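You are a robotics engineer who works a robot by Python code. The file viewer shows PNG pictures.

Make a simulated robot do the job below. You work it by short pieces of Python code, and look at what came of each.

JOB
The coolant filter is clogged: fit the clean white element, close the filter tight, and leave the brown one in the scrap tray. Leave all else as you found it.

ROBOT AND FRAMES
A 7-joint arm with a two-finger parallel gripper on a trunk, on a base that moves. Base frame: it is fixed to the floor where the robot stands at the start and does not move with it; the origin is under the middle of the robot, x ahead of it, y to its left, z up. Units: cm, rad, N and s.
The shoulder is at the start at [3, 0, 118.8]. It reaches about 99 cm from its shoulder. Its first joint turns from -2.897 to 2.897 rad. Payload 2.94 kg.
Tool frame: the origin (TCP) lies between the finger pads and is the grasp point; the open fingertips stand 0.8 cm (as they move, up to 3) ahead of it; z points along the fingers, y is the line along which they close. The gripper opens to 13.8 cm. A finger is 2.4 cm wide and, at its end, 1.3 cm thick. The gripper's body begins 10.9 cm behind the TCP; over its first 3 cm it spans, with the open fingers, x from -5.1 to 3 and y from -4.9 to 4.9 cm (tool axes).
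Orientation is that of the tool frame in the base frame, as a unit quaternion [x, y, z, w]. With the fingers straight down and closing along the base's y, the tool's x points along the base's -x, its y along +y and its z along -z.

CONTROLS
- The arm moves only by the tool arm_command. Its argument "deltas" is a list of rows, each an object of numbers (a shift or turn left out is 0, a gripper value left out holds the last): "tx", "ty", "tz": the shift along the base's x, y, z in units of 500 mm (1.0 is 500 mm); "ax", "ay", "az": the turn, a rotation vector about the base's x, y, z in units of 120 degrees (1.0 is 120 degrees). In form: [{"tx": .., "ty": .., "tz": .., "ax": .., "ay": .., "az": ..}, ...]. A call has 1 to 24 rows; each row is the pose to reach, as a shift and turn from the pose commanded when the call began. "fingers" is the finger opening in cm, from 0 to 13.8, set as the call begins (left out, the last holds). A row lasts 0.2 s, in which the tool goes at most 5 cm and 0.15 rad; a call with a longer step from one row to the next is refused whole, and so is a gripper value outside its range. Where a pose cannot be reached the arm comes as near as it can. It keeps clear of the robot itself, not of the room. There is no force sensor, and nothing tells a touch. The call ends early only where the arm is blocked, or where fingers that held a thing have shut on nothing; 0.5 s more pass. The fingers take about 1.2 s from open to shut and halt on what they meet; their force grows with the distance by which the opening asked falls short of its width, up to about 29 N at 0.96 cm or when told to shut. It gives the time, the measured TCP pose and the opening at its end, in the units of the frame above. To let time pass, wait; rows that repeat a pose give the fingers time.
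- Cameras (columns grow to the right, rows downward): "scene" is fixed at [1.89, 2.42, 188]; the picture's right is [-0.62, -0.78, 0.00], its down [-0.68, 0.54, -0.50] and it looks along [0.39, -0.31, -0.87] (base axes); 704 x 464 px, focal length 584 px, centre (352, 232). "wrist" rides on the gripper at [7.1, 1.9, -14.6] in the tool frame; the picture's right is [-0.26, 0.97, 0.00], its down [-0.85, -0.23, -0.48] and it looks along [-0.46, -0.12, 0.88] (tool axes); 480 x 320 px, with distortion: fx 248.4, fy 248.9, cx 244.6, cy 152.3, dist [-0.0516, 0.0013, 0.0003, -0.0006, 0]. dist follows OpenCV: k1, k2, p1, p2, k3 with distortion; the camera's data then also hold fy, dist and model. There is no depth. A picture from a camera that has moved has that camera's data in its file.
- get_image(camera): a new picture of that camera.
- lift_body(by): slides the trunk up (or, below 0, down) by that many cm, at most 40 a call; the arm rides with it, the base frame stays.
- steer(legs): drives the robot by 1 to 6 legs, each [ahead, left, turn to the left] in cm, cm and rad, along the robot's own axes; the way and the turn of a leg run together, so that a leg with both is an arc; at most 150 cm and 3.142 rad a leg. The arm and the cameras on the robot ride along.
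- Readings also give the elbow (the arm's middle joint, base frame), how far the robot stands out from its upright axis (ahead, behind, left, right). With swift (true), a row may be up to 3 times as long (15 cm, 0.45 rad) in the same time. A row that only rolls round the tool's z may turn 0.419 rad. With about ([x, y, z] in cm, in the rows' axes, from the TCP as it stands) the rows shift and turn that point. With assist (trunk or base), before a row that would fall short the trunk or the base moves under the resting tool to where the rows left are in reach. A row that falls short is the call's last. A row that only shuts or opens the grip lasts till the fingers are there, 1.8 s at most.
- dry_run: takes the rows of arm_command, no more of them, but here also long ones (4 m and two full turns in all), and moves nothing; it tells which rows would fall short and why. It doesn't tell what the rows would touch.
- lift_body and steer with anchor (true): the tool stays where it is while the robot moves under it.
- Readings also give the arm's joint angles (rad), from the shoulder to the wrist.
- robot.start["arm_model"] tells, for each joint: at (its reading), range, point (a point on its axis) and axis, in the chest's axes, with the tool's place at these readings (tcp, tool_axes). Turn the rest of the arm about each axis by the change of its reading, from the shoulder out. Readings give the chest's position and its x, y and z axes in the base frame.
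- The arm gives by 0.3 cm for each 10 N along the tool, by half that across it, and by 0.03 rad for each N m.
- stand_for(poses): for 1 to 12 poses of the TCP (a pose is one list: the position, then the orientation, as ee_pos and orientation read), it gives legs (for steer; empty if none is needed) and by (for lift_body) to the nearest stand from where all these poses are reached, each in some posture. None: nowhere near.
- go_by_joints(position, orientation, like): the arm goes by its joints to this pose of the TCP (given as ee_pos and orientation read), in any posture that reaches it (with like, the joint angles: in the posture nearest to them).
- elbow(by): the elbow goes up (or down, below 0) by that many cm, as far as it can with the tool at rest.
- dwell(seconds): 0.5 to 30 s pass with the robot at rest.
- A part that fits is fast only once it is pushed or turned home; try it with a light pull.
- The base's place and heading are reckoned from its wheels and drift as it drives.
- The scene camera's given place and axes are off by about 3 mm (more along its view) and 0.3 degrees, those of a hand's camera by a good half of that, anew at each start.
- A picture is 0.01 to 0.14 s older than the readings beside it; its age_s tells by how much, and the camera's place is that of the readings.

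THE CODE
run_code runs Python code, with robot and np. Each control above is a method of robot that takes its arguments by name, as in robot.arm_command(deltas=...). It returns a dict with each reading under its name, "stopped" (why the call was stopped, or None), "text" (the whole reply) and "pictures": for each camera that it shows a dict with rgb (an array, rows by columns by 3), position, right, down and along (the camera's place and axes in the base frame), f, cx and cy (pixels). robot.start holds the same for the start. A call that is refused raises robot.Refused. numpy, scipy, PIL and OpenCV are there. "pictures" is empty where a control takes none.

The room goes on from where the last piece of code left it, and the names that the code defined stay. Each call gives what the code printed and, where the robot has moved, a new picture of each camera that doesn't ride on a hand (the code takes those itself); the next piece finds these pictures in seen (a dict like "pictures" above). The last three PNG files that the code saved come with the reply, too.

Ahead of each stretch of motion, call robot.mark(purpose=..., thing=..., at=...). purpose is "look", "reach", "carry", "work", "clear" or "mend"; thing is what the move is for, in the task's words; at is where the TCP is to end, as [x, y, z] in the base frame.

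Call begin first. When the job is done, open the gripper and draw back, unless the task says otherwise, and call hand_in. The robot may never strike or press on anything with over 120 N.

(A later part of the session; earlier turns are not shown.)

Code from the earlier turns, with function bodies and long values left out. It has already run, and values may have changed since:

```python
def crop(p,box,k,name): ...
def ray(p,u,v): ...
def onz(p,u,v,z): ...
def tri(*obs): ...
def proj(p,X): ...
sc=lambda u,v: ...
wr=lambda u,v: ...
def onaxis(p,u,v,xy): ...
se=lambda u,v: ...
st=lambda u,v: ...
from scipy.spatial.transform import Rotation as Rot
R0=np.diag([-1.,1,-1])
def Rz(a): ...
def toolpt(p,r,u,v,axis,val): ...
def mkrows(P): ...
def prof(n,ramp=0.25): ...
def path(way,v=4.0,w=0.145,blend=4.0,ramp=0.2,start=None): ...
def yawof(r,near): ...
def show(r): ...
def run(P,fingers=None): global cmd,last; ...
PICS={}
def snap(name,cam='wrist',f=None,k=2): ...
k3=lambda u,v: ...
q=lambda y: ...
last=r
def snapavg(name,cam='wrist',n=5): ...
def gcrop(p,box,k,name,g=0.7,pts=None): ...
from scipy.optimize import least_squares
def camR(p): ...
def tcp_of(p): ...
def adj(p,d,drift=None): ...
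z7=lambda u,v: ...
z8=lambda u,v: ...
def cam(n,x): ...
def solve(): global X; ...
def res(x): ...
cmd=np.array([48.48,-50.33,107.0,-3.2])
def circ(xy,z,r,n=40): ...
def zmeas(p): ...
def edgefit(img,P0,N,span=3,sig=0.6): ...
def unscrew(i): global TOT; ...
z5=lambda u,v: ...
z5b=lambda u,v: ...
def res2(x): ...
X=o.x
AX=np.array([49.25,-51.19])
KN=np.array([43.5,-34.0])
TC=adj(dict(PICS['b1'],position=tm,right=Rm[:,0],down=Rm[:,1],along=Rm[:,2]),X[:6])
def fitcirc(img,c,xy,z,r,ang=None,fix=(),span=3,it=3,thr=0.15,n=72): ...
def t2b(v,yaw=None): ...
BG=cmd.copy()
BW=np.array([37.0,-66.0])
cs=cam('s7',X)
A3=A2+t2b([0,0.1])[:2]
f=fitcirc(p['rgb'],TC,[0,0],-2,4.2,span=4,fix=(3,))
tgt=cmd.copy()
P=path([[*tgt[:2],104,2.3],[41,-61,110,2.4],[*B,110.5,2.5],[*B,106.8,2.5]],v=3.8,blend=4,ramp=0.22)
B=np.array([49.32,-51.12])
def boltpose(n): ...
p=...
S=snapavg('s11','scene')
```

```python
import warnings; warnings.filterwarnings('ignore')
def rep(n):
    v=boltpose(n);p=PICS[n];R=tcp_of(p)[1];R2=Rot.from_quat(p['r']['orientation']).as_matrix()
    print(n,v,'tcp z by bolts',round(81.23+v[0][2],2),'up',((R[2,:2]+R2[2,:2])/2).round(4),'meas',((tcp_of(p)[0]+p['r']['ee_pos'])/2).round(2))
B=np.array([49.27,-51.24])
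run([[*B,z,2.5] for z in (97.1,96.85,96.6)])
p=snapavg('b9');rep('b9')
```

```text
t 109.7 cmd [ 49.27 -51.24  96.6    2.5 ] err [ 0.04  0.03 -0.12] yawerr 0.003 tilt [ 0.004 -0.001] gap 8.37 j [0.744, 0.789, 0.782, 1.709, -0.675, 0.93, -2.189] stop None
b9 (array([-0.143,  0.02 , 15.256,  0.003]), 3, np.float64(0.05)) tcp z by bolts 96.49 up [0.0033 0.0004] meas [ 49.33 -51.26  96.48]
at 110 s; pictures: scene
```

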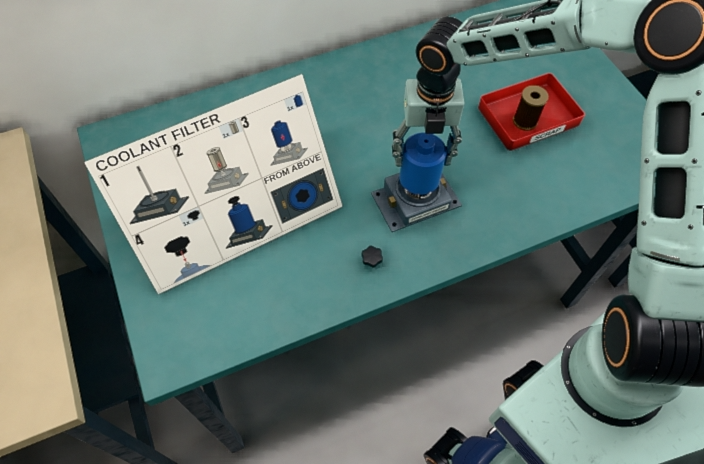

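```python
B=np.array([49.22,-51.235])
for i,z in enumerate((95.7,94.8)):
    run([[*B,zz,2.5] for zz in np.linspace(cmd[2],z,4)[1:]])
    p=snapavg(f'b1{i}',n=3);rep(f'b1{i}');f=fitcirc(p['rgb'],TC,[0,0],-2,4.2,span=4,fix=(3,));print(f[:3])
    if 81.23+boltpose(f'b1{i}')[0][2]>z+0.08 or f[0][2]<-2.1: break
gcrop(p,(120,0,380,240),4,'a.png')
```

```text
t 110.6 cmd [ 49.22  -51.235  95.7     2.5  ] err [ 0.11  0.03 -0.1 ] yawerr 0.003 tilt [ 0.004 -0.001] gap 8.37 j [0.737, 0.803, 0.77, 1.714, -0.688, 0.913, -2.178] stop None
b10 (array([-0.1  ,  0.001, 14.343,  0.003]), 3, np.float64(0.04)) tcp z by bolts 95.57 up [0.0042 0.0003] meas [ 49.28 -51.22  95.58]
(array([-0.021,  0.011, -1.882,  4.2  ]), 0.19, 63)
t 111.5 cmd [ 49.22  -51.235  94.8     2.5  ] err [-0.11 -0.09  0.  ] yawerr 0.003 tilt [ 0.004 -0.001] gap 8.37 j [0.73, 0.815, 0.759, 1.719, -0.698, 0.897, -2.171] stop None
b11 (array([-0.012,  0.005, 13.465,  0.002]), 3, np.float64(0.02)) tcp z by bolts 94.7 up [0.0035 0.0002] meas [ 49.16 -51.26  94.82]
(array([-0.016,  0.013, -1.886,  4.2  ]), 0.18, 63)
at 112 s; pictures: scene, a.png
```

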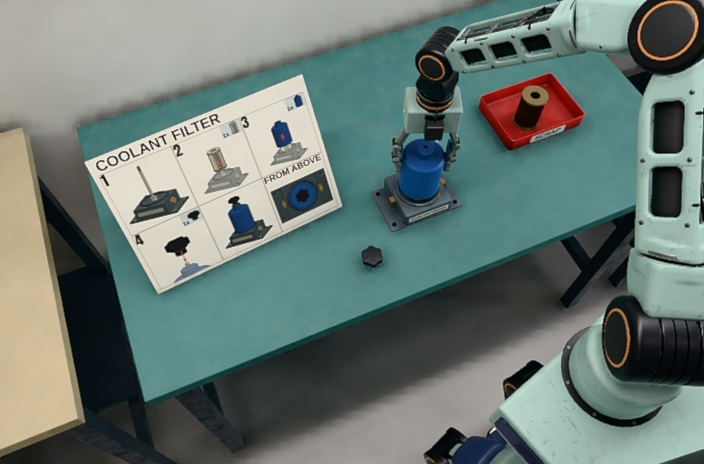

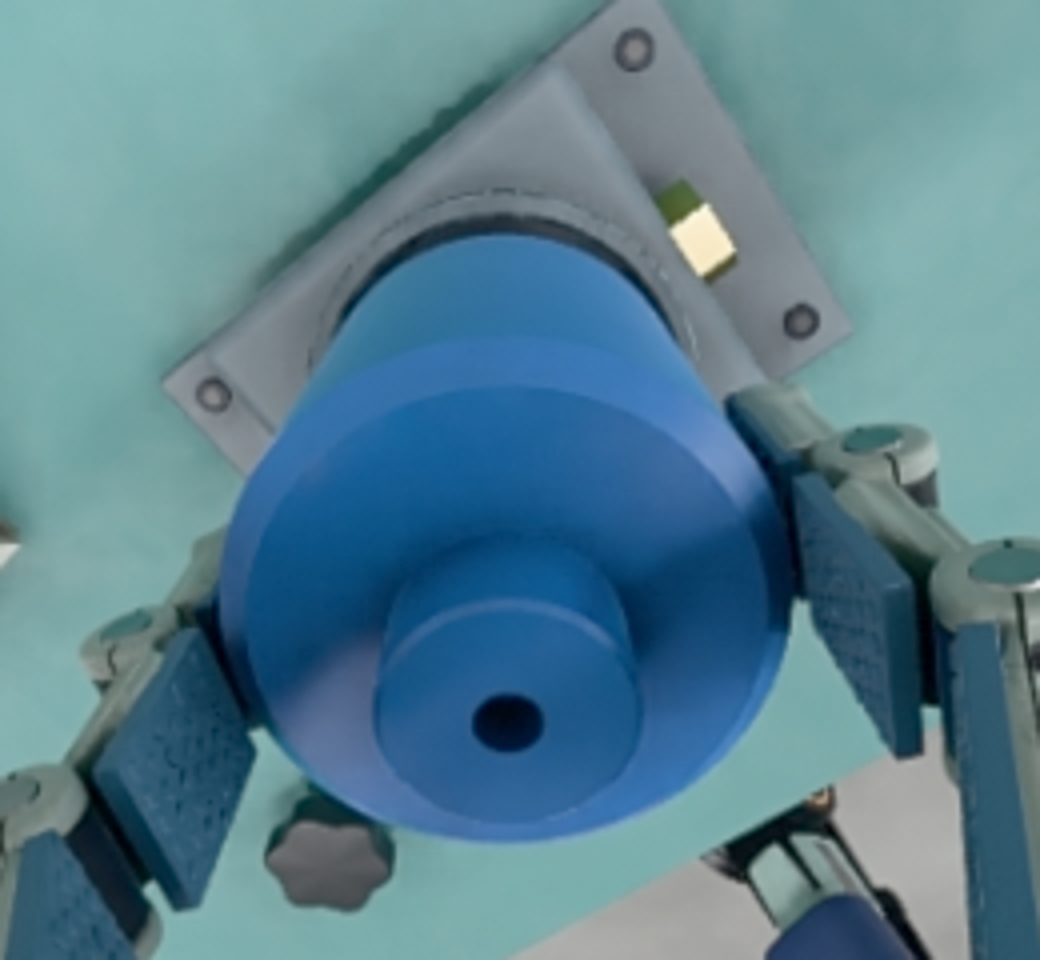

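```python
B=np.array([49.26,-51.23])
for i,z in ((2,93.7),(3,92.45)):
    run([[*B,zz,2.5] for zz in np.linspace(cmd[2],z,4)[1:]])
    p=snapavg(f'b1{i}',n=3);rep(f'b1{i}');f=fitcirc(p['rgb'],TC,[0,0],-2,4.2,span=4,fix=(3,));print(f[:3])
    if 81.23+boltpose(f'b1{i}')[0][2]>z+0.08 or f[0][2]<-2.1: break
gcrop(p,(120,20,380,240),4,'a.png')
```

```text
t 112.4 cmd [ 49.26 -51.23  93.7    2.5 ] err [-0.08  0.11 -0.16] yawerr 0.003 tilt [ 0.004 -0.001] gap 8.37 j [0.719, 0.831, 0.744, 1.721, -0.712, 0.876, -2.161] stop None
b12 (array([-0.049,  0.033, 12.365,  0.002]), 3, np.float64(0.01)) tcp z by bolts 93.6 up [0.0045 0.0004] meas [ 49.21 -51.15  93.55]
(array([ 0.006,  0.011, -1.902,  4.2  ]), 0.15, 63)
t 113.2 cmd [ 49.26 -51.23  92.45   2.5 ] err [ 0.02 -0.08  0.2 ] yawerr 0.003 tilt [ 0.001 -0.003] gap 8.37 j [0.71, 0.848, 0.73, 1.721, -0.726, 0.86, -2.154] stop None
b13 (array([-0.051, -0.084, 11.351,  0.003]), 3, np.float64(0.13)) tcp z by bolts 92.58 up [0.0035 0.0021] meas [ 49.25 -51.28  92.69]
(array([-0.017,  0.011, -1.889,  4.2  ]), 0.14, 62)
at 113 s; pictures: scene, a.png
```

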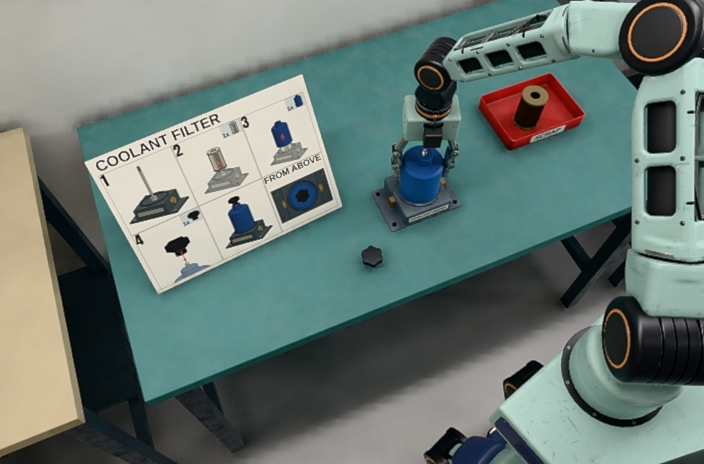

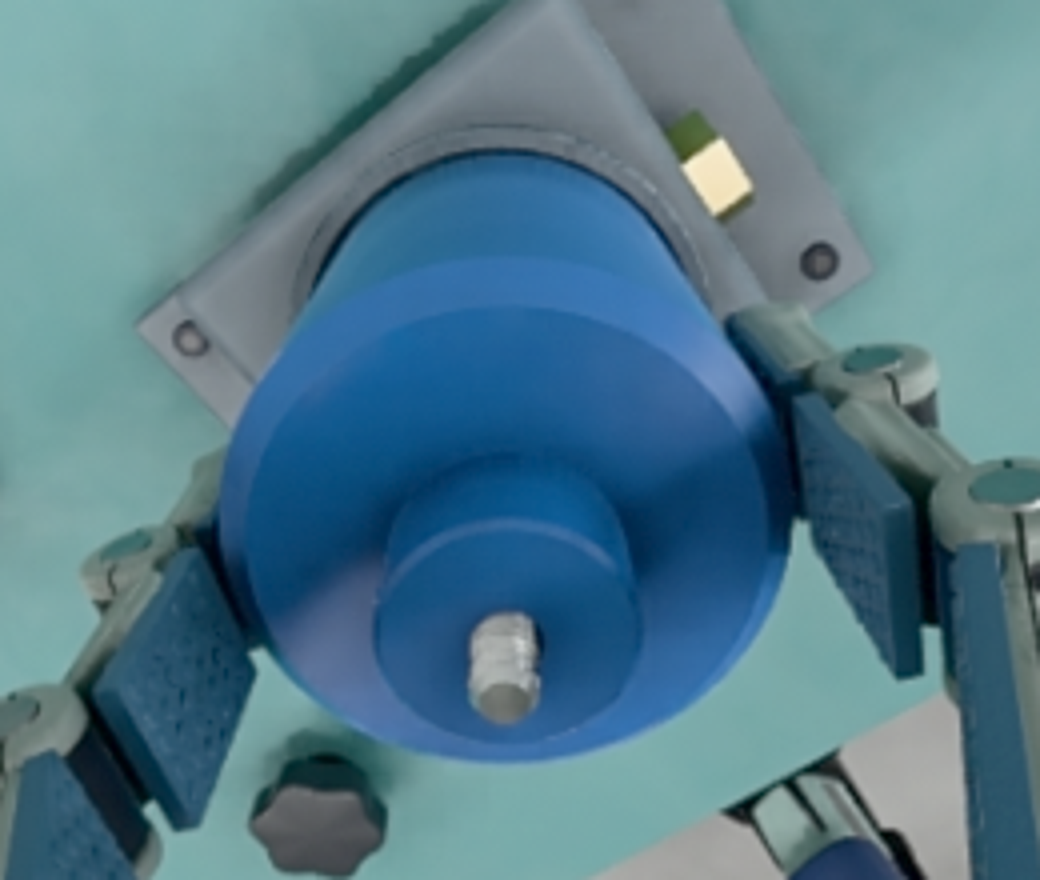

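```python
robot.mark(purpose='clear',thing='blue bowl of the coolant filter',at=[*B,102])
run([cmd],fingers=10.0)
robot.mark(purpose='reach',thing='knob of the coolant filter',at=[*KN,84.1])
P=path([[*B,104.5,2.5],[*KN,99,2.6],[*KN,84.1,2.6]],v=3.8,blend=4,ramp=0.25)
run(P)
p=snapavg('n1');print(tcp_of(p)[0]);gcrop(p,(150,0,350,220),4,'a.png')
def knobfit(n,z0=1.0):
    # silhouette of the far and side lobes plus top-face edge, fitted with a six-lobed outline
    img=PICS[n]['rgb']; a=np.radians(np.arange(0,360,4.)); q=np.array([0,0,z0,0.])
    f=lambda q,a:proj(TC,np.stack([q[0]+(2.11+.19*np.cos(6*(a-q[3])))*np.cos(a),q[1]+(2.11+.19*np.cos(6*(a-q[3])))*np.sin(a),np.full(len(a),q[2])],1))
    a=a[(a>np.radians(85))&(a<np.radians(305))]
    for k in range(3):
        P0=f(q,a);T=f(q,a+1e-3)-P0;T/=np.linalg.norm(T,axis=1)[:,None];N=T[:,::-1]*[1,-1]
        E,st_=edgefit(img,P0,N,span=4 if k==0 else 2);ok=st_>.5
        o=least_squares(lambda v:((f(v,a)-E)*N).sum(1)[ok],q,loss='soft_l1',f_scale=.3);q=o.x
    return q.round(3),round(float(np.median(abs(o.fun))),2),int(ok.sum())
for n in ['k3','k4','k8','u41','kd','kd3','kd4','n1']: print(n,knobfit(n))
```

```text
t 113.8 cmd [ 49.26 -51.23  92.45   2.5 ] err [-0.16 -0.02 -0.1 ] yawerr 0.003 tilt [ 0.001 -0.003] gap 10.06 j [0.709, 0.852, 0.726, 1.721, -0.728, 0.857, -2.152] stop None
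t 117.1 cmd [ 43.5 -34.   84.1   2.6] err [-0.21 -0.15 -0.24] yawerr 0.005 tilt [0.001 0.002] gap 10.06 j [0.319, 0.901, 0.597, 1.932, -0.899, 0.597, -1.717] stop None
[ 43.38073454 -34.13811417  83.82068677]
k3 (array([-0.052, -0.067,  0.888, -0.009]), 0.16, 55)
k4 (array([ 0.427,  0.036,  0.061, -0.008]), 0.48, 44)
k8 (array([ 0.006,  0.038,  0.845, -0.016]), 0.2, 55)
u41 (array([ 0.213,  0.02 ,  0.472, -0.017]), 0.3, 47)
kd (array([ 0.367,  0.035,  0.212, -0.003]), 0.4, 44)
kd3 (array([ 0.064,  0.01 ,  0.72 , -0.014]), 0.26, 45)
kd4 (array([-0.027,  0.02 ,  0.448, -0.012]), 0.17, 55)
n1 (array([-0.041, -0.216,  0.69 , -0.009]), 0.19, 55)
at 117 s; pictures: scene, a.png
```

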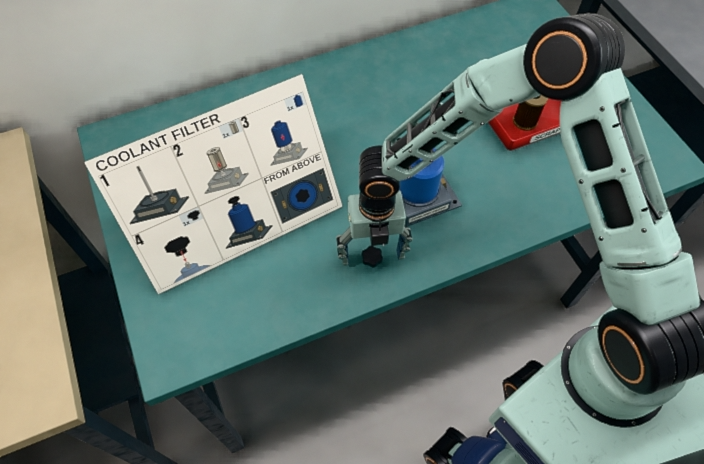

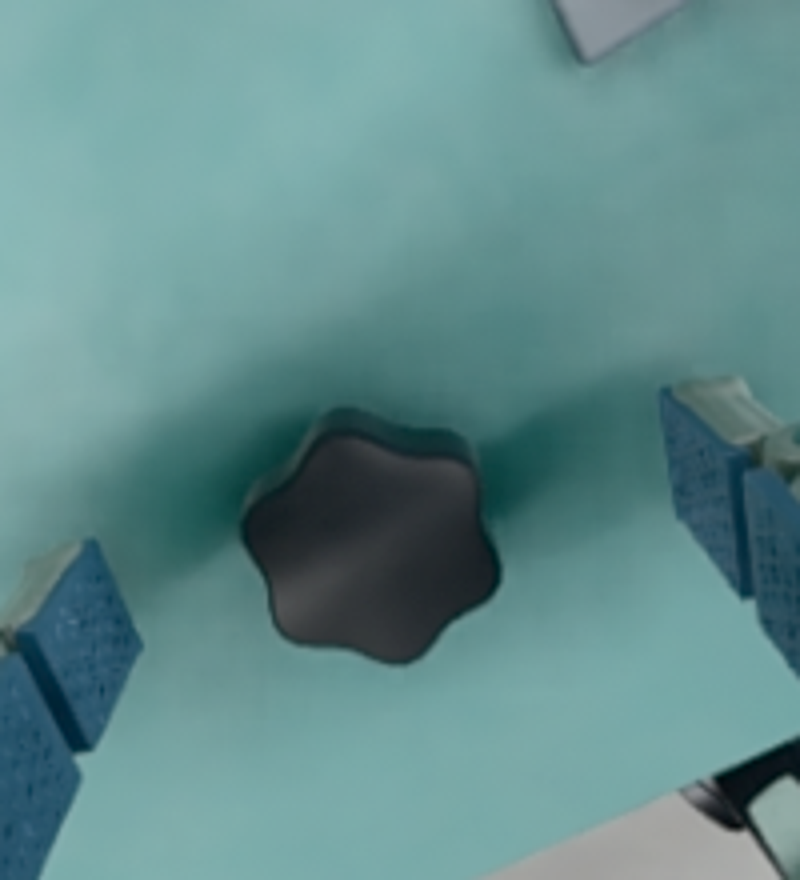

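```python
tgt=cmd.copy();tgt[:2]+=t2b([-0.04,-0.22])[:2]
run([tgt]*6,fingers=3.0)
p=snapavg('n2');gcrop(p,(150,0,350,220),5,'a.png');print(knobfit('n2',.75))
assert 4.3<last['finger_gap']<4.8
K=np.array([49.27,-51.19])
robot.mark(purpose='carry',thing='knob back onto the stud',at=[*K,101])
P=path([[*tgt[:2],99,2.8],[45.5,-40,106,3.0],[*K,106.5,3.2],[*K,102.8,3.2]],v=3.6,blend=3.2,ramp=0.25);print(P.round(1))
run(P)
p=snapavg('n3');gcrop(p,(150,0,350,220),5,'b.png');rep('n3');print(knobfit('n3',.75))
print(fitcirc(p['rgb'],TC,[0,0],8.3,4.2,ang=[(-85,85)],fix=(3,))[:3])
gcrop(snapavg('s12','scene'),(385,90,485,200),9,'c.png')
```

```text
t 118.3 cmd [ 43.579 -33.791  84.1     2.6  ] err [-0.09 -0.26 -0.05] yawerr 0.003 tilt [0.002 0.001] gap 4.56 j [0.316, 0.902, 0.599, 1.927, -0.895, 0.6, -1.717] stop None
(array([-0.102, -0.001,  0.717, -0.025]), 0.25, 50)
[[ 43.6 -33.8  85.1   2.6]
 [ 43.6 -33.8  87.    2.6]
 [ 43.6 -33.8  89.9   2.7]
 [ 43.6 -33.8  93.3   2.7]
 [ 43.6 -33.8  96.6   2.8]
 [ 43.9 -34.8  99.8   2.8]
 [ 44.5 -36.8 102.4   2.9]
 [ 45.2 -39.1 104.7   3. ]
 [ 46.2 -42.  106.    3. ]
 [ 47.2 -45.1 106.2   3.1]
 [ 48.3 -48.3 106.4   3.1]
 [ 49.2 -50.9 105.6   3.2]
 [ 49.3 -51.2 103.8   3.2]
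 [ 49.3 -51.2 102.8   3.2]]
t 121.6 cmd [ 49.27 -51.19 102.8    3.2 ] err [-0.08 -0.11 -0.12] yawerr 0.006 tilt [ 0.    -0.008] gap 4.56 j [0.867, 0.775, 1.0, 1.667, -0.723, 1.112, -2.859] stop None
n3 (array([-0.134, -0.112, 21.509,  0.006]), 3, np.float64(0.06)) tcp z by bolts 102.74 up [0.0008 0.0064] meas [ 49.21 -51.28 102.69]
(array([-0.085,  0.011,  0.701, -0.015]), 0.23, 48)
(array([-0.15 , -0.013,  8.139,  4.2  ]), 0.09, 30)
at 122 s; pictures: scene, a.png, b.png, c.png
```

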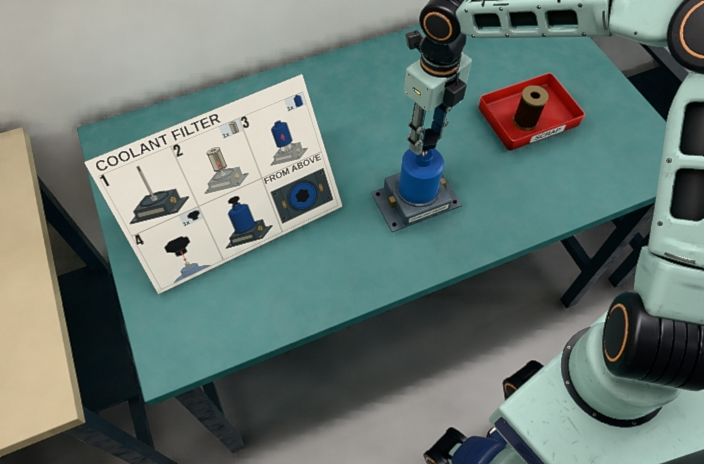

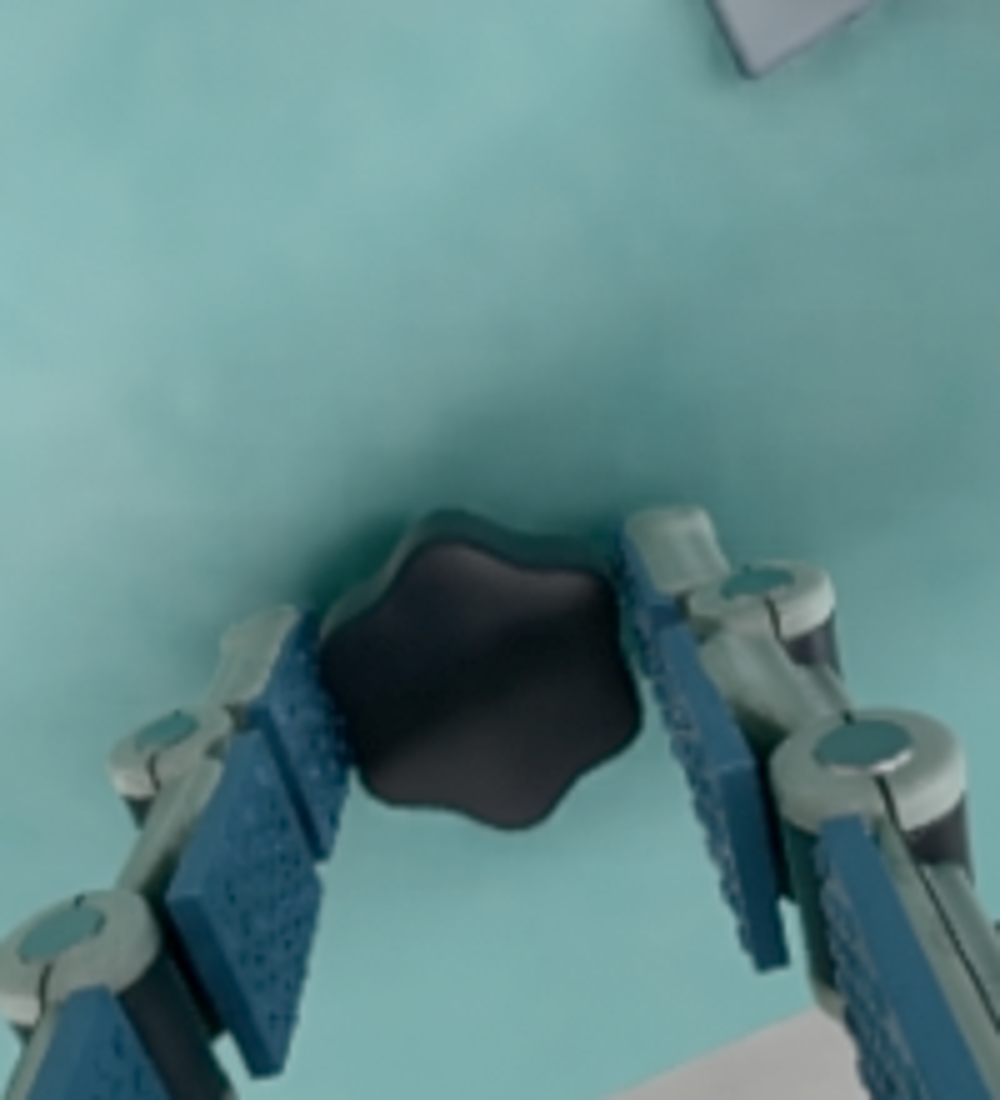

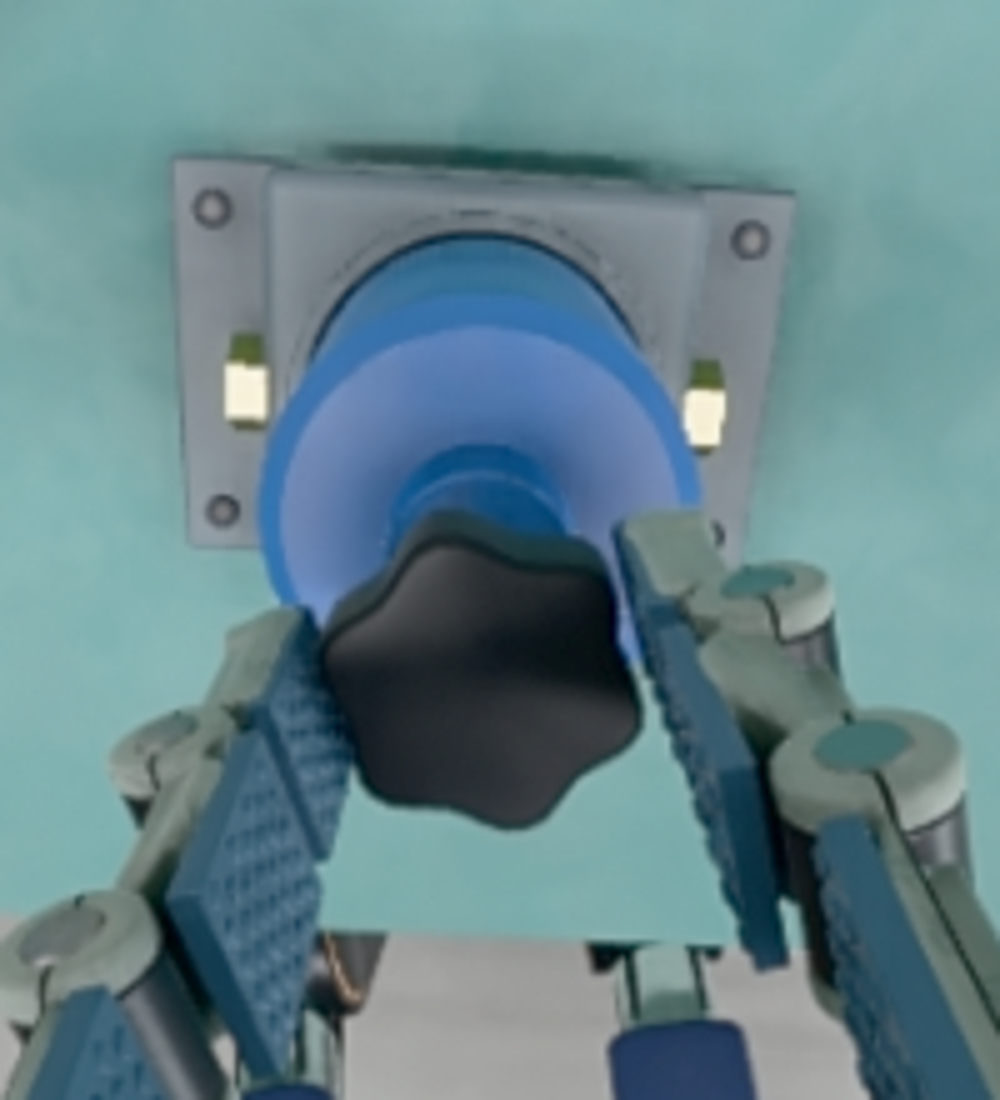

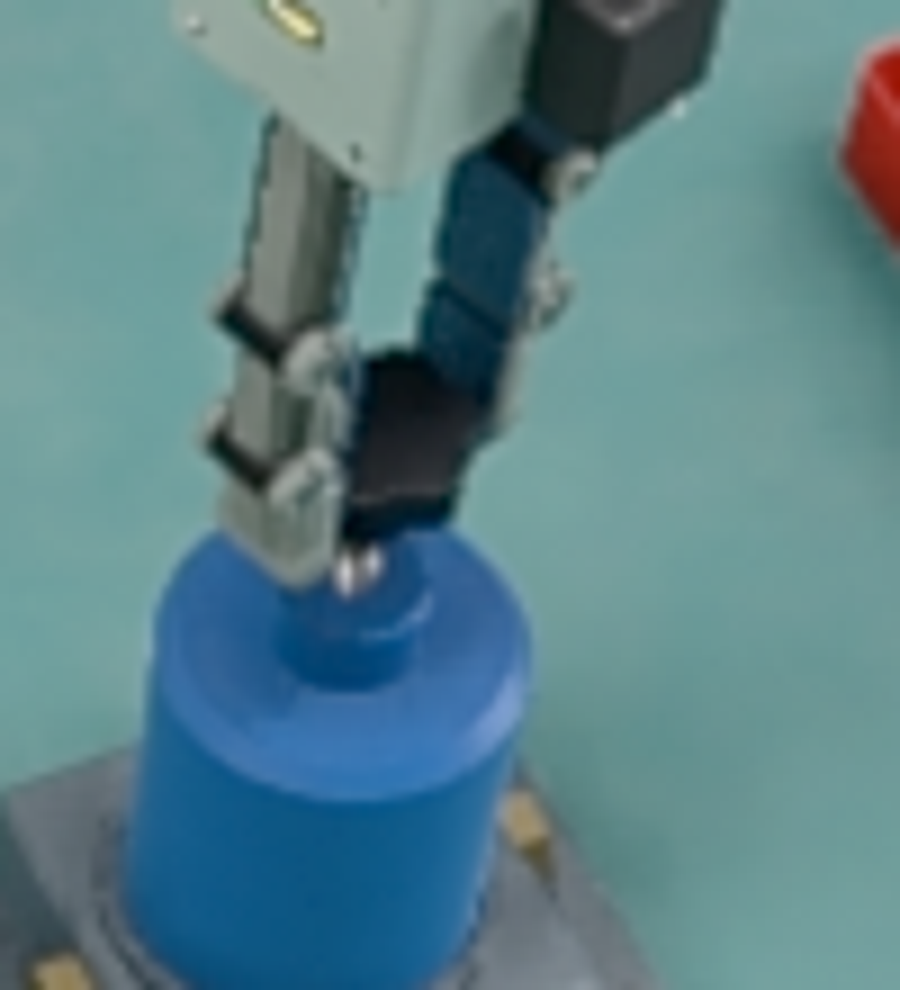

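```python
K=np.array([49.27,-51.18])
for i,z in ((4,101.4),(5,100.75)):
    run([[*K,zz,3.2] for zz in np.linspace(cmd[2],z,4)[1:]])
    p=snapavg(f'n{i}',n=3);rep(f'n{i}');print(knobfit(f'n{i}',.7))
    if 81.23+boltpose(f'n{i}')[0][2]>z+0.08: break
gcrop(p,(150,0,350,220),5,'b.png')
```

```text
t 122.6 cmd [ 49.27 -51.18 101.4    3.2 ] err [-0.11 -0.05 -0.23] yawerr 0.006 tilt [ 0.    -0.006] gap 4.56 j [0.859, 0.792, 0.983, 1.679, -0.738, 1.084, -2.847] stop None
n4 (array([-0.085, -0.079, 20.109,  0.004]), 4, np.float64(0.21)) tcp z by bolts 101.34 up [-0.0001  0.0064] meas [ 49.21 -51.2  101.18]
(array([-0.065,  0.008,  0.666, -0.018]), 0.24, 49)
t 123.4 cmd [ 49.27 -51.18 100.75   3.2 ] err [-0.05  0.01  0.31] yawerr 0.006 tilt [ 0.002 -0.006] gap 4.56 j [0.853, 0.798, 0.977, 1.681, -0.745, 1.077, -2.843] stop None
n5 (array([-0.125, -0.11 , 19.736,  0.007]), 4, np.float64(0.15)) tcp z by bolts 100.97 up [0.0018 0.0056] meas [ 49.24 -51.17 100.97]
(array([-0.018,  0.008,  0.596, -0.019]), 0.27, 51)
at 123 s; pictures: scene, b.png
```

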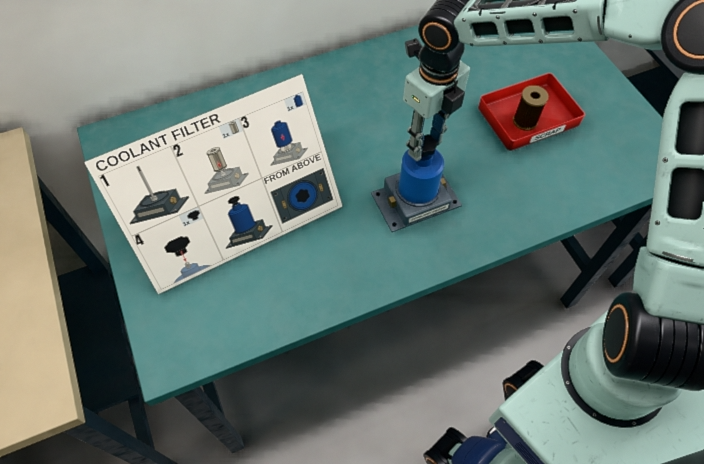

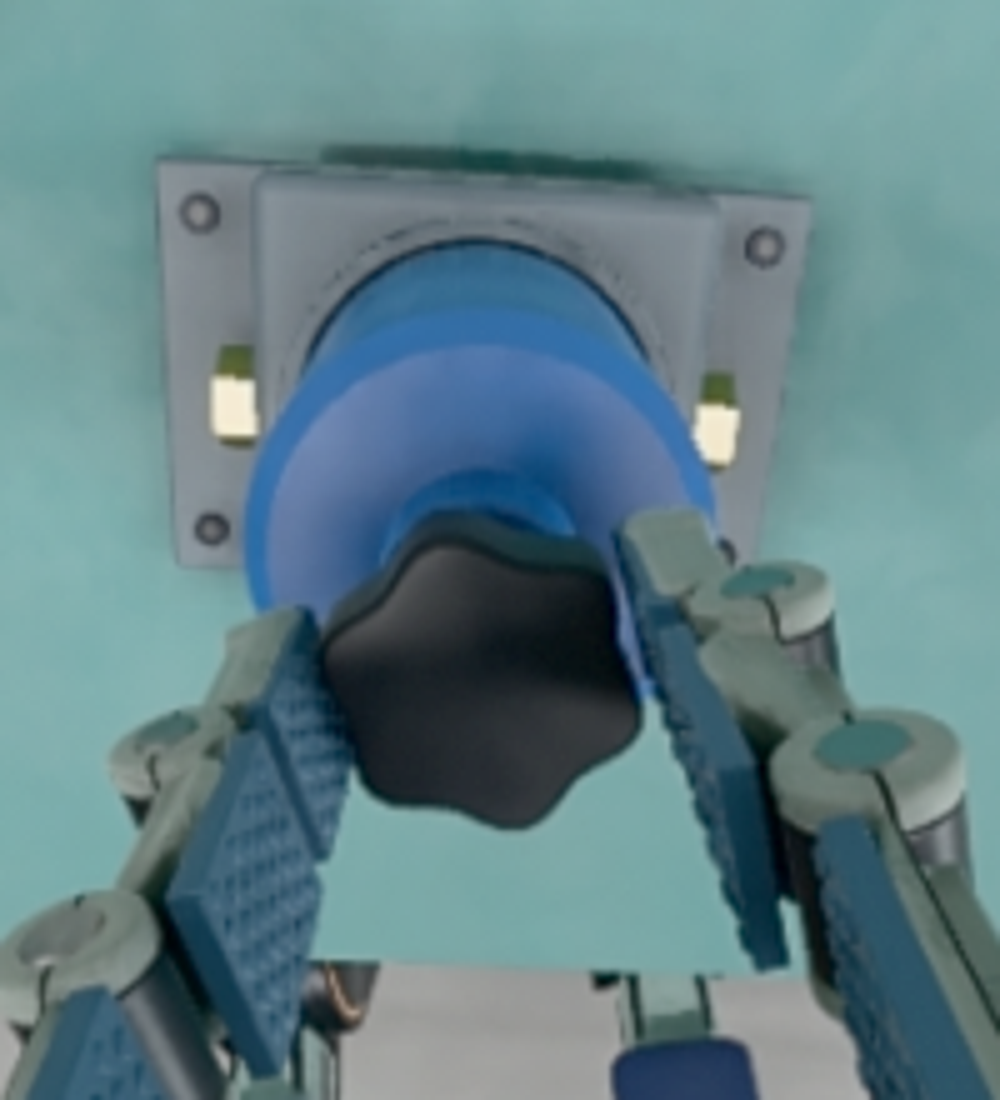

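```python
robot.mark(purpose='work',thing='knob of the coolant filter (screw tight)',at=[*K,100.5])
run(path([[*K,100.68,3.2-2*np.pi]],w=0.38,ramp=0.2))
p=snapavg('n6',n=3);rep('n6');print(knobfit('n6',.7))
run([[*K,z,cmd[3]] for z in (101.0,101.3)])
p=snapavg('n7',n=3);rep('n7');print(knobfit('n7',.7));gcrop(p,(150,0,350,220),5,'b.png')
```

```text
t 127.8 cmd [ 49.27  -51.18  100.68   -3.083] err [-0.01 -0.21  0.16] yawerr 0.008 tilt [ 0.004 -0.002] gap 4.56 j [-0.136, 0.604, -0.44, 1.682, 0.307, 0.92, 2.658] stop None
n6 (array([-0.181, -0.056, 19.561,  0.011]), 2, np.float64(0.0)) tcp z by bolts 100.79 up [0.0038 0.0027] meas [ 49.29 -51.32 100.83]
(array([-0.003,  0.012,  0.571, -0.016]), 0.26, 50)
t 128.3 cmd [ 49.27  -51.18  101.3    -3.083] err [ 0.   -0.21 -0.45] yawerr 0.006 tilt [ 0.002 -0.002] gap 4.56 j [-0.14, 0.6, -0.442, 1.686, 0.305, 0.92, 2.66] stop None
n7 (array([-0.16 , -0.063, 19.583,  0.007]), 2, np.float64(0.0)) tcp z by bolts 100.81 up [0.0021 0.0027] meas [ 49.29 -51.31 100.83]
(array([-0.028,  0.016,  0.615, -0.012]), 0.25, 47)
at 128 s; pictures: scene, b.png
```

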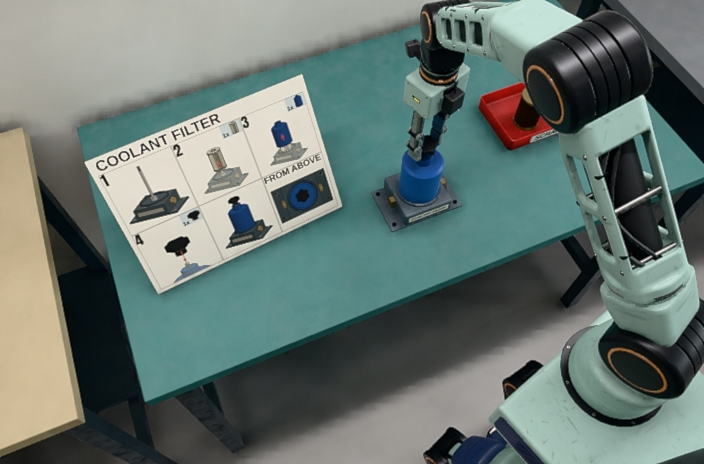

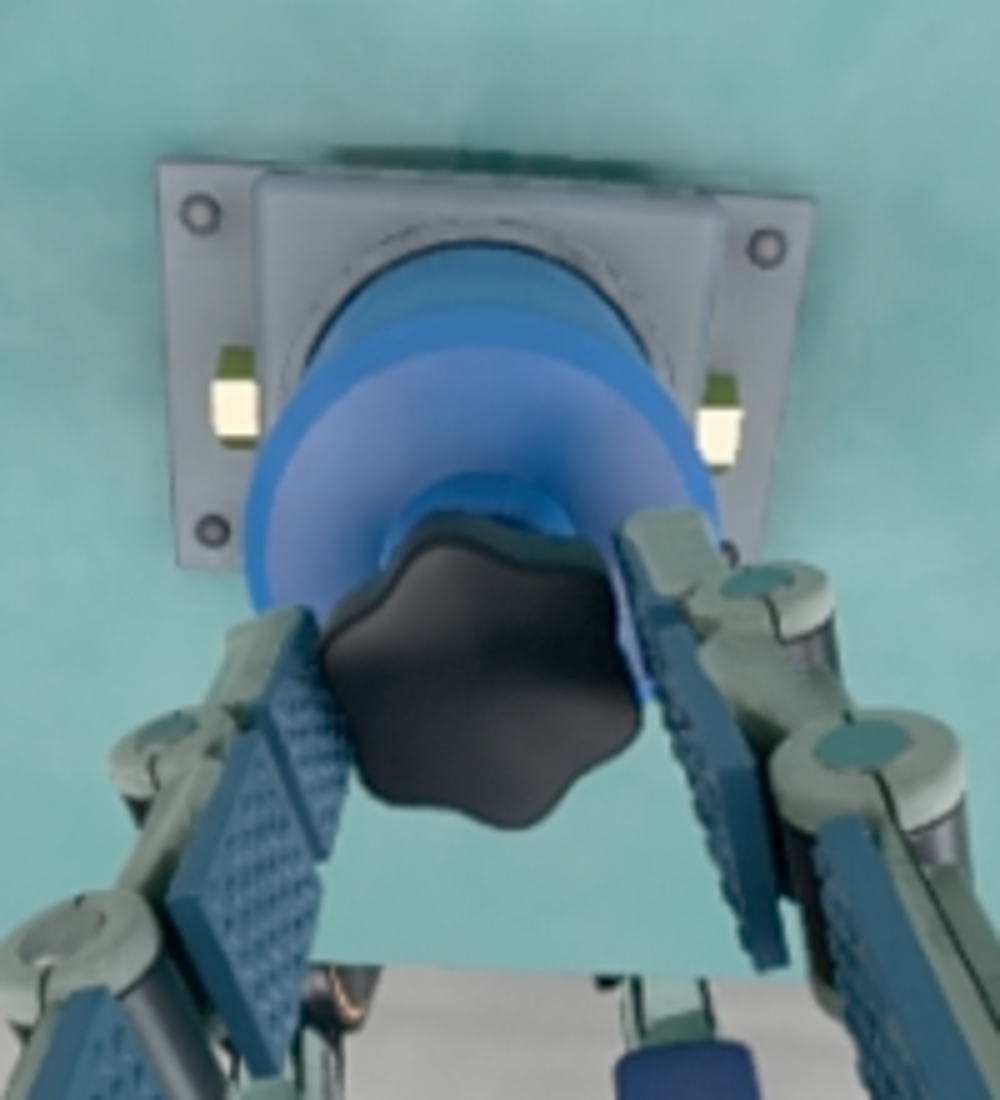

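```python
K=np.array([49.27,-51.17])
def rewind(z):
    run([cmd],fingers=6.2)
    run(path([[*K,z,3.2]],w=0.41,ramp=0.15))
    run([cmd],fingers=3.0)
for i,z in ((2,100.95),(3,100.85)):
    rewind(z)
    run(path([[*K,z-0.17,3.2-2*np.pi]],w=0.39,ramp=0.18))
    p=snapavg(f't{i}',n=3);rep(f't{i}');kf=knobfit(f't{i}',.7);print(kf)
    if yawof(last,cmd[3])-cmd[3]>0.018: print('tight?');break
gcrop(p,(150,0,350,220),5,'b.png')
```

```text
t 129.1 cmd [ 49.27  -51.18  101.3    -3.083] err [-0.16  0.01 -0.08] yawerr 0.008 tilt [ 0.002 -0.002] gap 6.21 j [-0.141, 0.595, -0.443, 1.684, 0.304, 0.929, 2.662] stop None
t 133.1 cmd [ 49.27 -51.17 100.95   3.2 ] err [-0.26 -0.08  0.02] yawerr 0.004 tilt [-0.002 -0.004] gap 6.21 j [0.859, 0.796, 0.979, 1.684, -0.744, 1.077, -2.845] stop None
t 134.2 cmd [ 49.27 -51.17 100.95   3.2 ] err [-0.07 -0.06 -0.02] yawerr 0.006 tilt [-0.002 -0.004] gap 4.56 j [0.855, 0.798, 0.977, 1.681, -0.744, 1.077, -2.843] stop None
t 138.4 cmd [ 49.27  -51.17  100.78   -3.083] err [-0.01 -0.04  0.08] yawerr -0.002 tilt [ 0.002 -0.002] gap 4.56 j [-0.148, 0.611, -0.457, 1.682, 0.321, 0.923, 2.656] stop None
t2 (array([-0.126, -0.045, 19.541, -0.   ]), 3, np.float64(0.04)) tcp z by bolts 100.77 up [0.0014 0.0028] meas [ 49.27 -51.22 100.81]
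(array([ 0.449,  0.038, -0.1  ,  0.005]), 0.49, 47)
t 139.1 cmd [ 49.27  -51.17  100.78   -3.083] err [-0.05  0.    0.05] yawerr 0.006 tilt [ 0.    -0.002] gap 6.2 j [-0.148, 0.609, -0.456, 1.684, 0.319, 0.922, 2.651] stop None
t 143.2 cmd [ 49.27 -51.17 100.85   3.2 ] err [-0.11 -0.11 -0.11] yawerr 0.004 tilt [ 0.002 -0.002] gap 6.2 j [0.855, 0.791, 0.97, 1.688, -0.735, 1.068, -2.848] stop None
t 143.9 cmd [ 49.27 -51.17 100.85   3.2 ] err [-0.11 -0.13 -0.1 ] yawerr 0.004 tilt [ 0.002 -0.002] gap 4.55 j [0.855, 0.791, 0.97, 1.688, -0.735, 1.068, -2.848] stop None
t 148.1 cmd [ 49.27  -51.17  100.68   -3.083] err [-0.09 -0.13  0.06] yawerr -0.0 tilt [ 0.    -0.002] gap 4.55 j [-0.138, 0.606, -0.442, 1.686, 0.309, 0.92, 2.662] stop None
t3 (array([ 0.012, -0.036, 19.504,  0.002]), 3, np.float64(0.06)) tcp z by bolts 100.73 up [0.0007 0.0023] meas [ 49.21 -51.29 100.73]
(array([0.057, 0.013, 0.83 , 0.   ]), 0.25, 45)
at 148 s; pictures: scene, b.png
```

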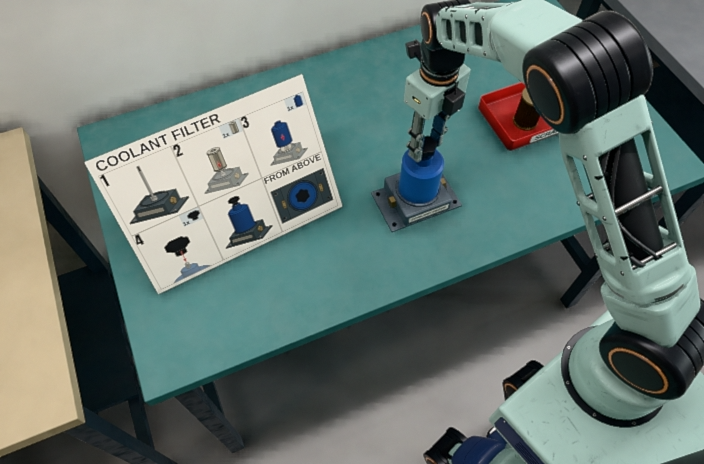

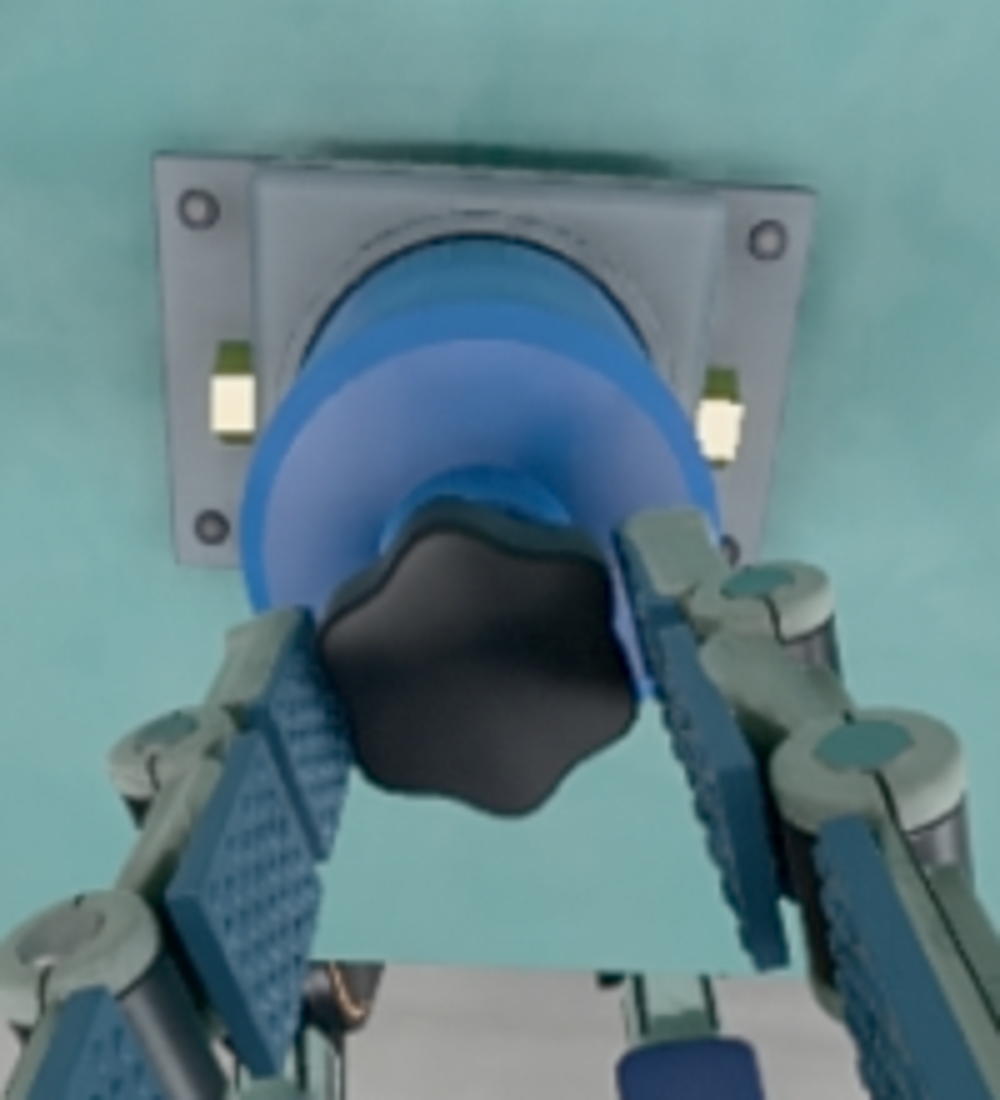

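```python
run([cmd],fingers=6.2)
run(path([[*K,100.75,3.3]],w=0.41,ramp=0.15))
run([cmd],fingers=3.0)
p=snapavg('f0',n=2);a0=knobfit('f0',.8)[0][3];print(a0)
for i,y in enumerate((-0.3,-1.0,-1.7,-2.4,-3.0,-3.45)):
    run(path([[*K,100.6,y]],w=0.39 if i==0 else 0.25,ramp=0.2))
    p=snapavg(f'f{i+1}',n=2);kf=knobfit(f'f{i+1}',.8);print(kf)
    if yawof(last,cmd[3])-cmd[3]>0.016 or abs(kf[0][3]-a0)>0.06: print('tight?');break
rep(f'f{i+1}');gcrop(PICS['f0'],(150,0,350,220),4,'a.png');gcrop(p,(150,0,350,220),4,'b.png')
```

```text
t 148.8 cmd [ 49.27  -51.17  100.68   -3.083] err [-0.09 -0.06 -0.09] yawerr -0.002 tilt [ 0.    -0.002] gap 6.21 j [-0.136, 0.607, -0.44, 1.688, 0.311, 0.916, 2.662] stop None
t 152.9 cmd [ 49.27 -51.17 100.75   3.3 ] err [-0.13 -0.1  -0.09] yawerr 0.006 tilt [ 0.    -0.004] gap 6.21 j [0.866, 0.81, 0.995, 1.684, -0.763, 1.082, -2.932] stop None
t 153.6 cmd [ 49.27 -51.17 100.75   3.3 ] err [-0.13 -0.1  -0.08] yawerr 0.006 tilt [ 0.    -0.004] gap 4.56 j [0.866, 0.81, 0.993, 1.684, -0.763, 1.082, -2.932] stop None
0.104
t 156.2 cmd [ 49.27 -51.17 100.6   -0.3 ] err [ 0.   -0.04  0.17] yawerr 0.005 tilt [-0.002  0.002] gap 4.56 j [0.325, 0.576, 0.18, 1.682, -0.12, 0.897, 0.201] stop None
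(array([0.089, 0.012, 0.699, 0.113]), 0.23, 47)
t 157.3 cmd [ 49.27 -51.17 100.6   -1.  ] err [ 0.   -0.03  0.15] yawerr -0.002 tilt [0.004 0.003] gap 4.56 j [0.216, 0.567, 0.035, 1.686, -0.019, 0.888, 0.829] stop None
(array([0.007, 0.004, 0.812, 0.103]), 0.15, 55)
t 158.2 cmd [ 49.27 -51.17 100.6   -1.7 ] err [ 0.01 -0.03  0.14] yawerr 0.0 tilt [ 0.003 -0.   ] gap 4.56 j [0.091, 0.569, -0.134, 1.689, 0.096, 0.887, 1.436] stop None
(array([-0.311, -0.012,  1.306,  0.101]), 0.29, 55)
t 159.1 cmd [ 49.27 -51.17 100.6   -2.4 ] err [ 0.02 -0.03  0.13] yawerr 0.001 tilt [ 0.005 -0.002] gap 4.56 j [-0.037, 0.585, -0.304, 1.689, 0.215, 0.895, 2.049] stop None
(array([-0.224,  0.002,  1.181,  0.113]), 0.34, 55)
t 160.1 cmd [ 49.27 -51.17 100.6   -3.  ] err [ 0.03 -0.03  0.12] yawerr 0.007 tilt [ 0.    -0.004] gap 4.56 j [-0.129, 0.604, -0.428, 1.688, 0.298, 0.913, 2.581] stop None
(array([-0.014,  0.008,  0.841,  0.099]), 0.18, 46)
t 160.8 cmd [ 49.27 -51.17 100.6   -3.45] err [-0.08 -0.01  0.06] yawerr 0.025 tilt [ 0.001 -0.006] gap 4.56 j [-0.222, 0.635, -0.56, 1.686, 0.398, 0.935, 2.939] stop None
(array([-0.06 ,  0.002,  0.918,  0.104]), 0.16, 49)
tight?
f6 (array([-0.067, -0.083, 19.384,  0.026]), 2, np.float64(0.0)) tcp z by bolts 100.61 up [0.0016 0.0056] meas [ 49.24 -51.22 100.64]
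at 161 s; pictures: scene, a.png, b.png
```

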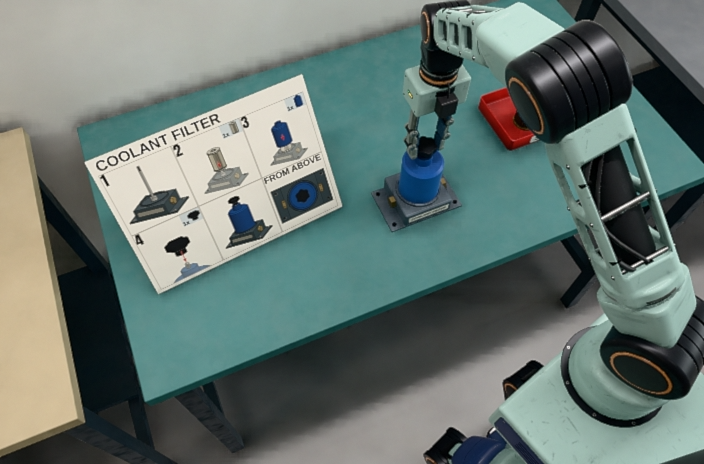

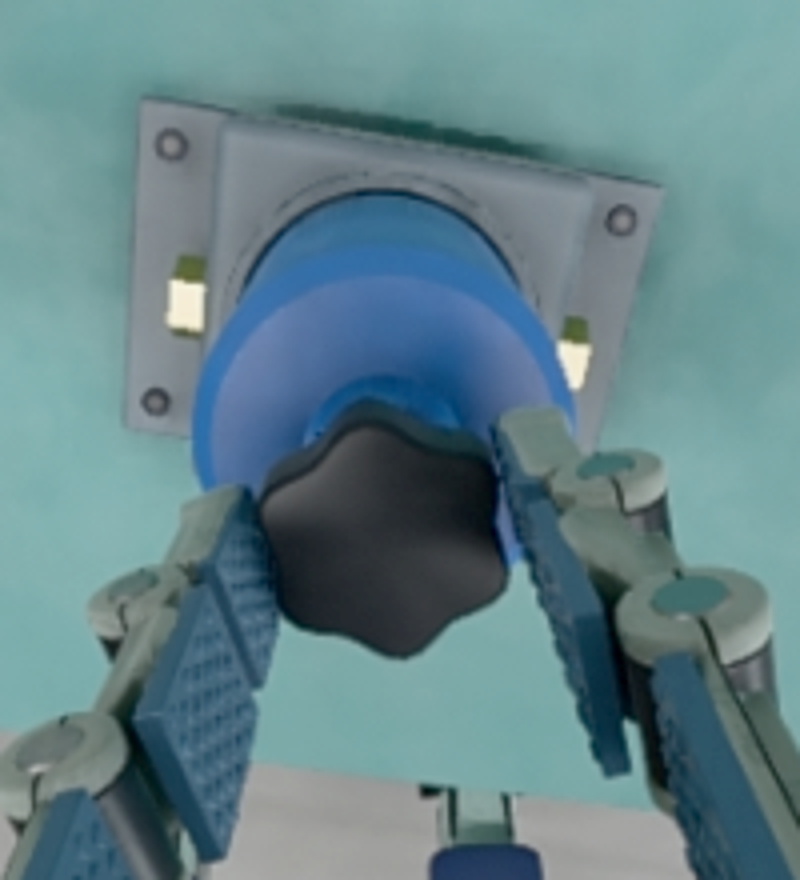

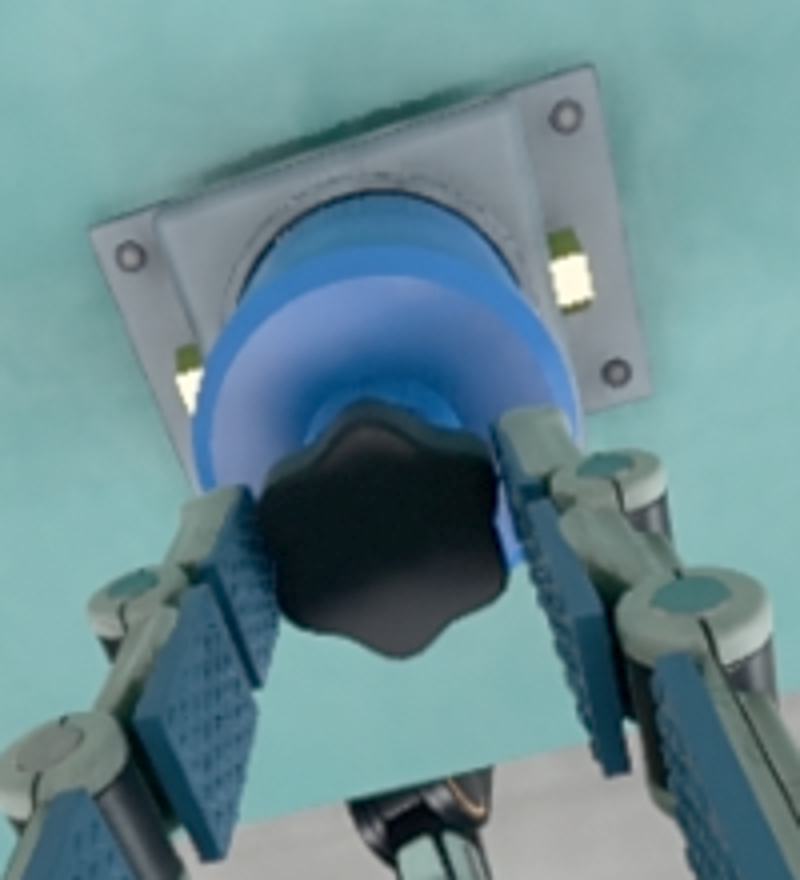

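```python
P=np.array([[*K,100.62,y] for y in (-3.5,-3.56,-3.6)])
d=robot.dry_run(deltas=mkrows(P))['text'];print(d)
if 'every row' in d:
    run(P);p=snapavg('f7',n=3);print(knobfit('f7',.8));rep('f7');gcrop(p,(150,0,350,220),4,'b.png')
```

```text
every row is in reach
t 161.6 cmd [ 49.27 -51.17 100.62  -3.6 ] err [-0.13  0.01  0.04] yawerr 0.027 tilt [ 0. -0.] gap 4.56 j [-0.326, 0.681, -0.716, 1.688, 0.522, 0.972, 2.995] stop None
(array([0.016, 0.005, 0.864, 0.02 ]), 0.24, 48)
f7 (array([-0.017, -0.02 , 19.373,  0.028]), 2, np.float64(0.0)) tcp z by bolts 100.6 up [0.0011 0.0005] meas [ 49.15 -51.13 100.63]
at 162 s; pictures: scene, b.png
```

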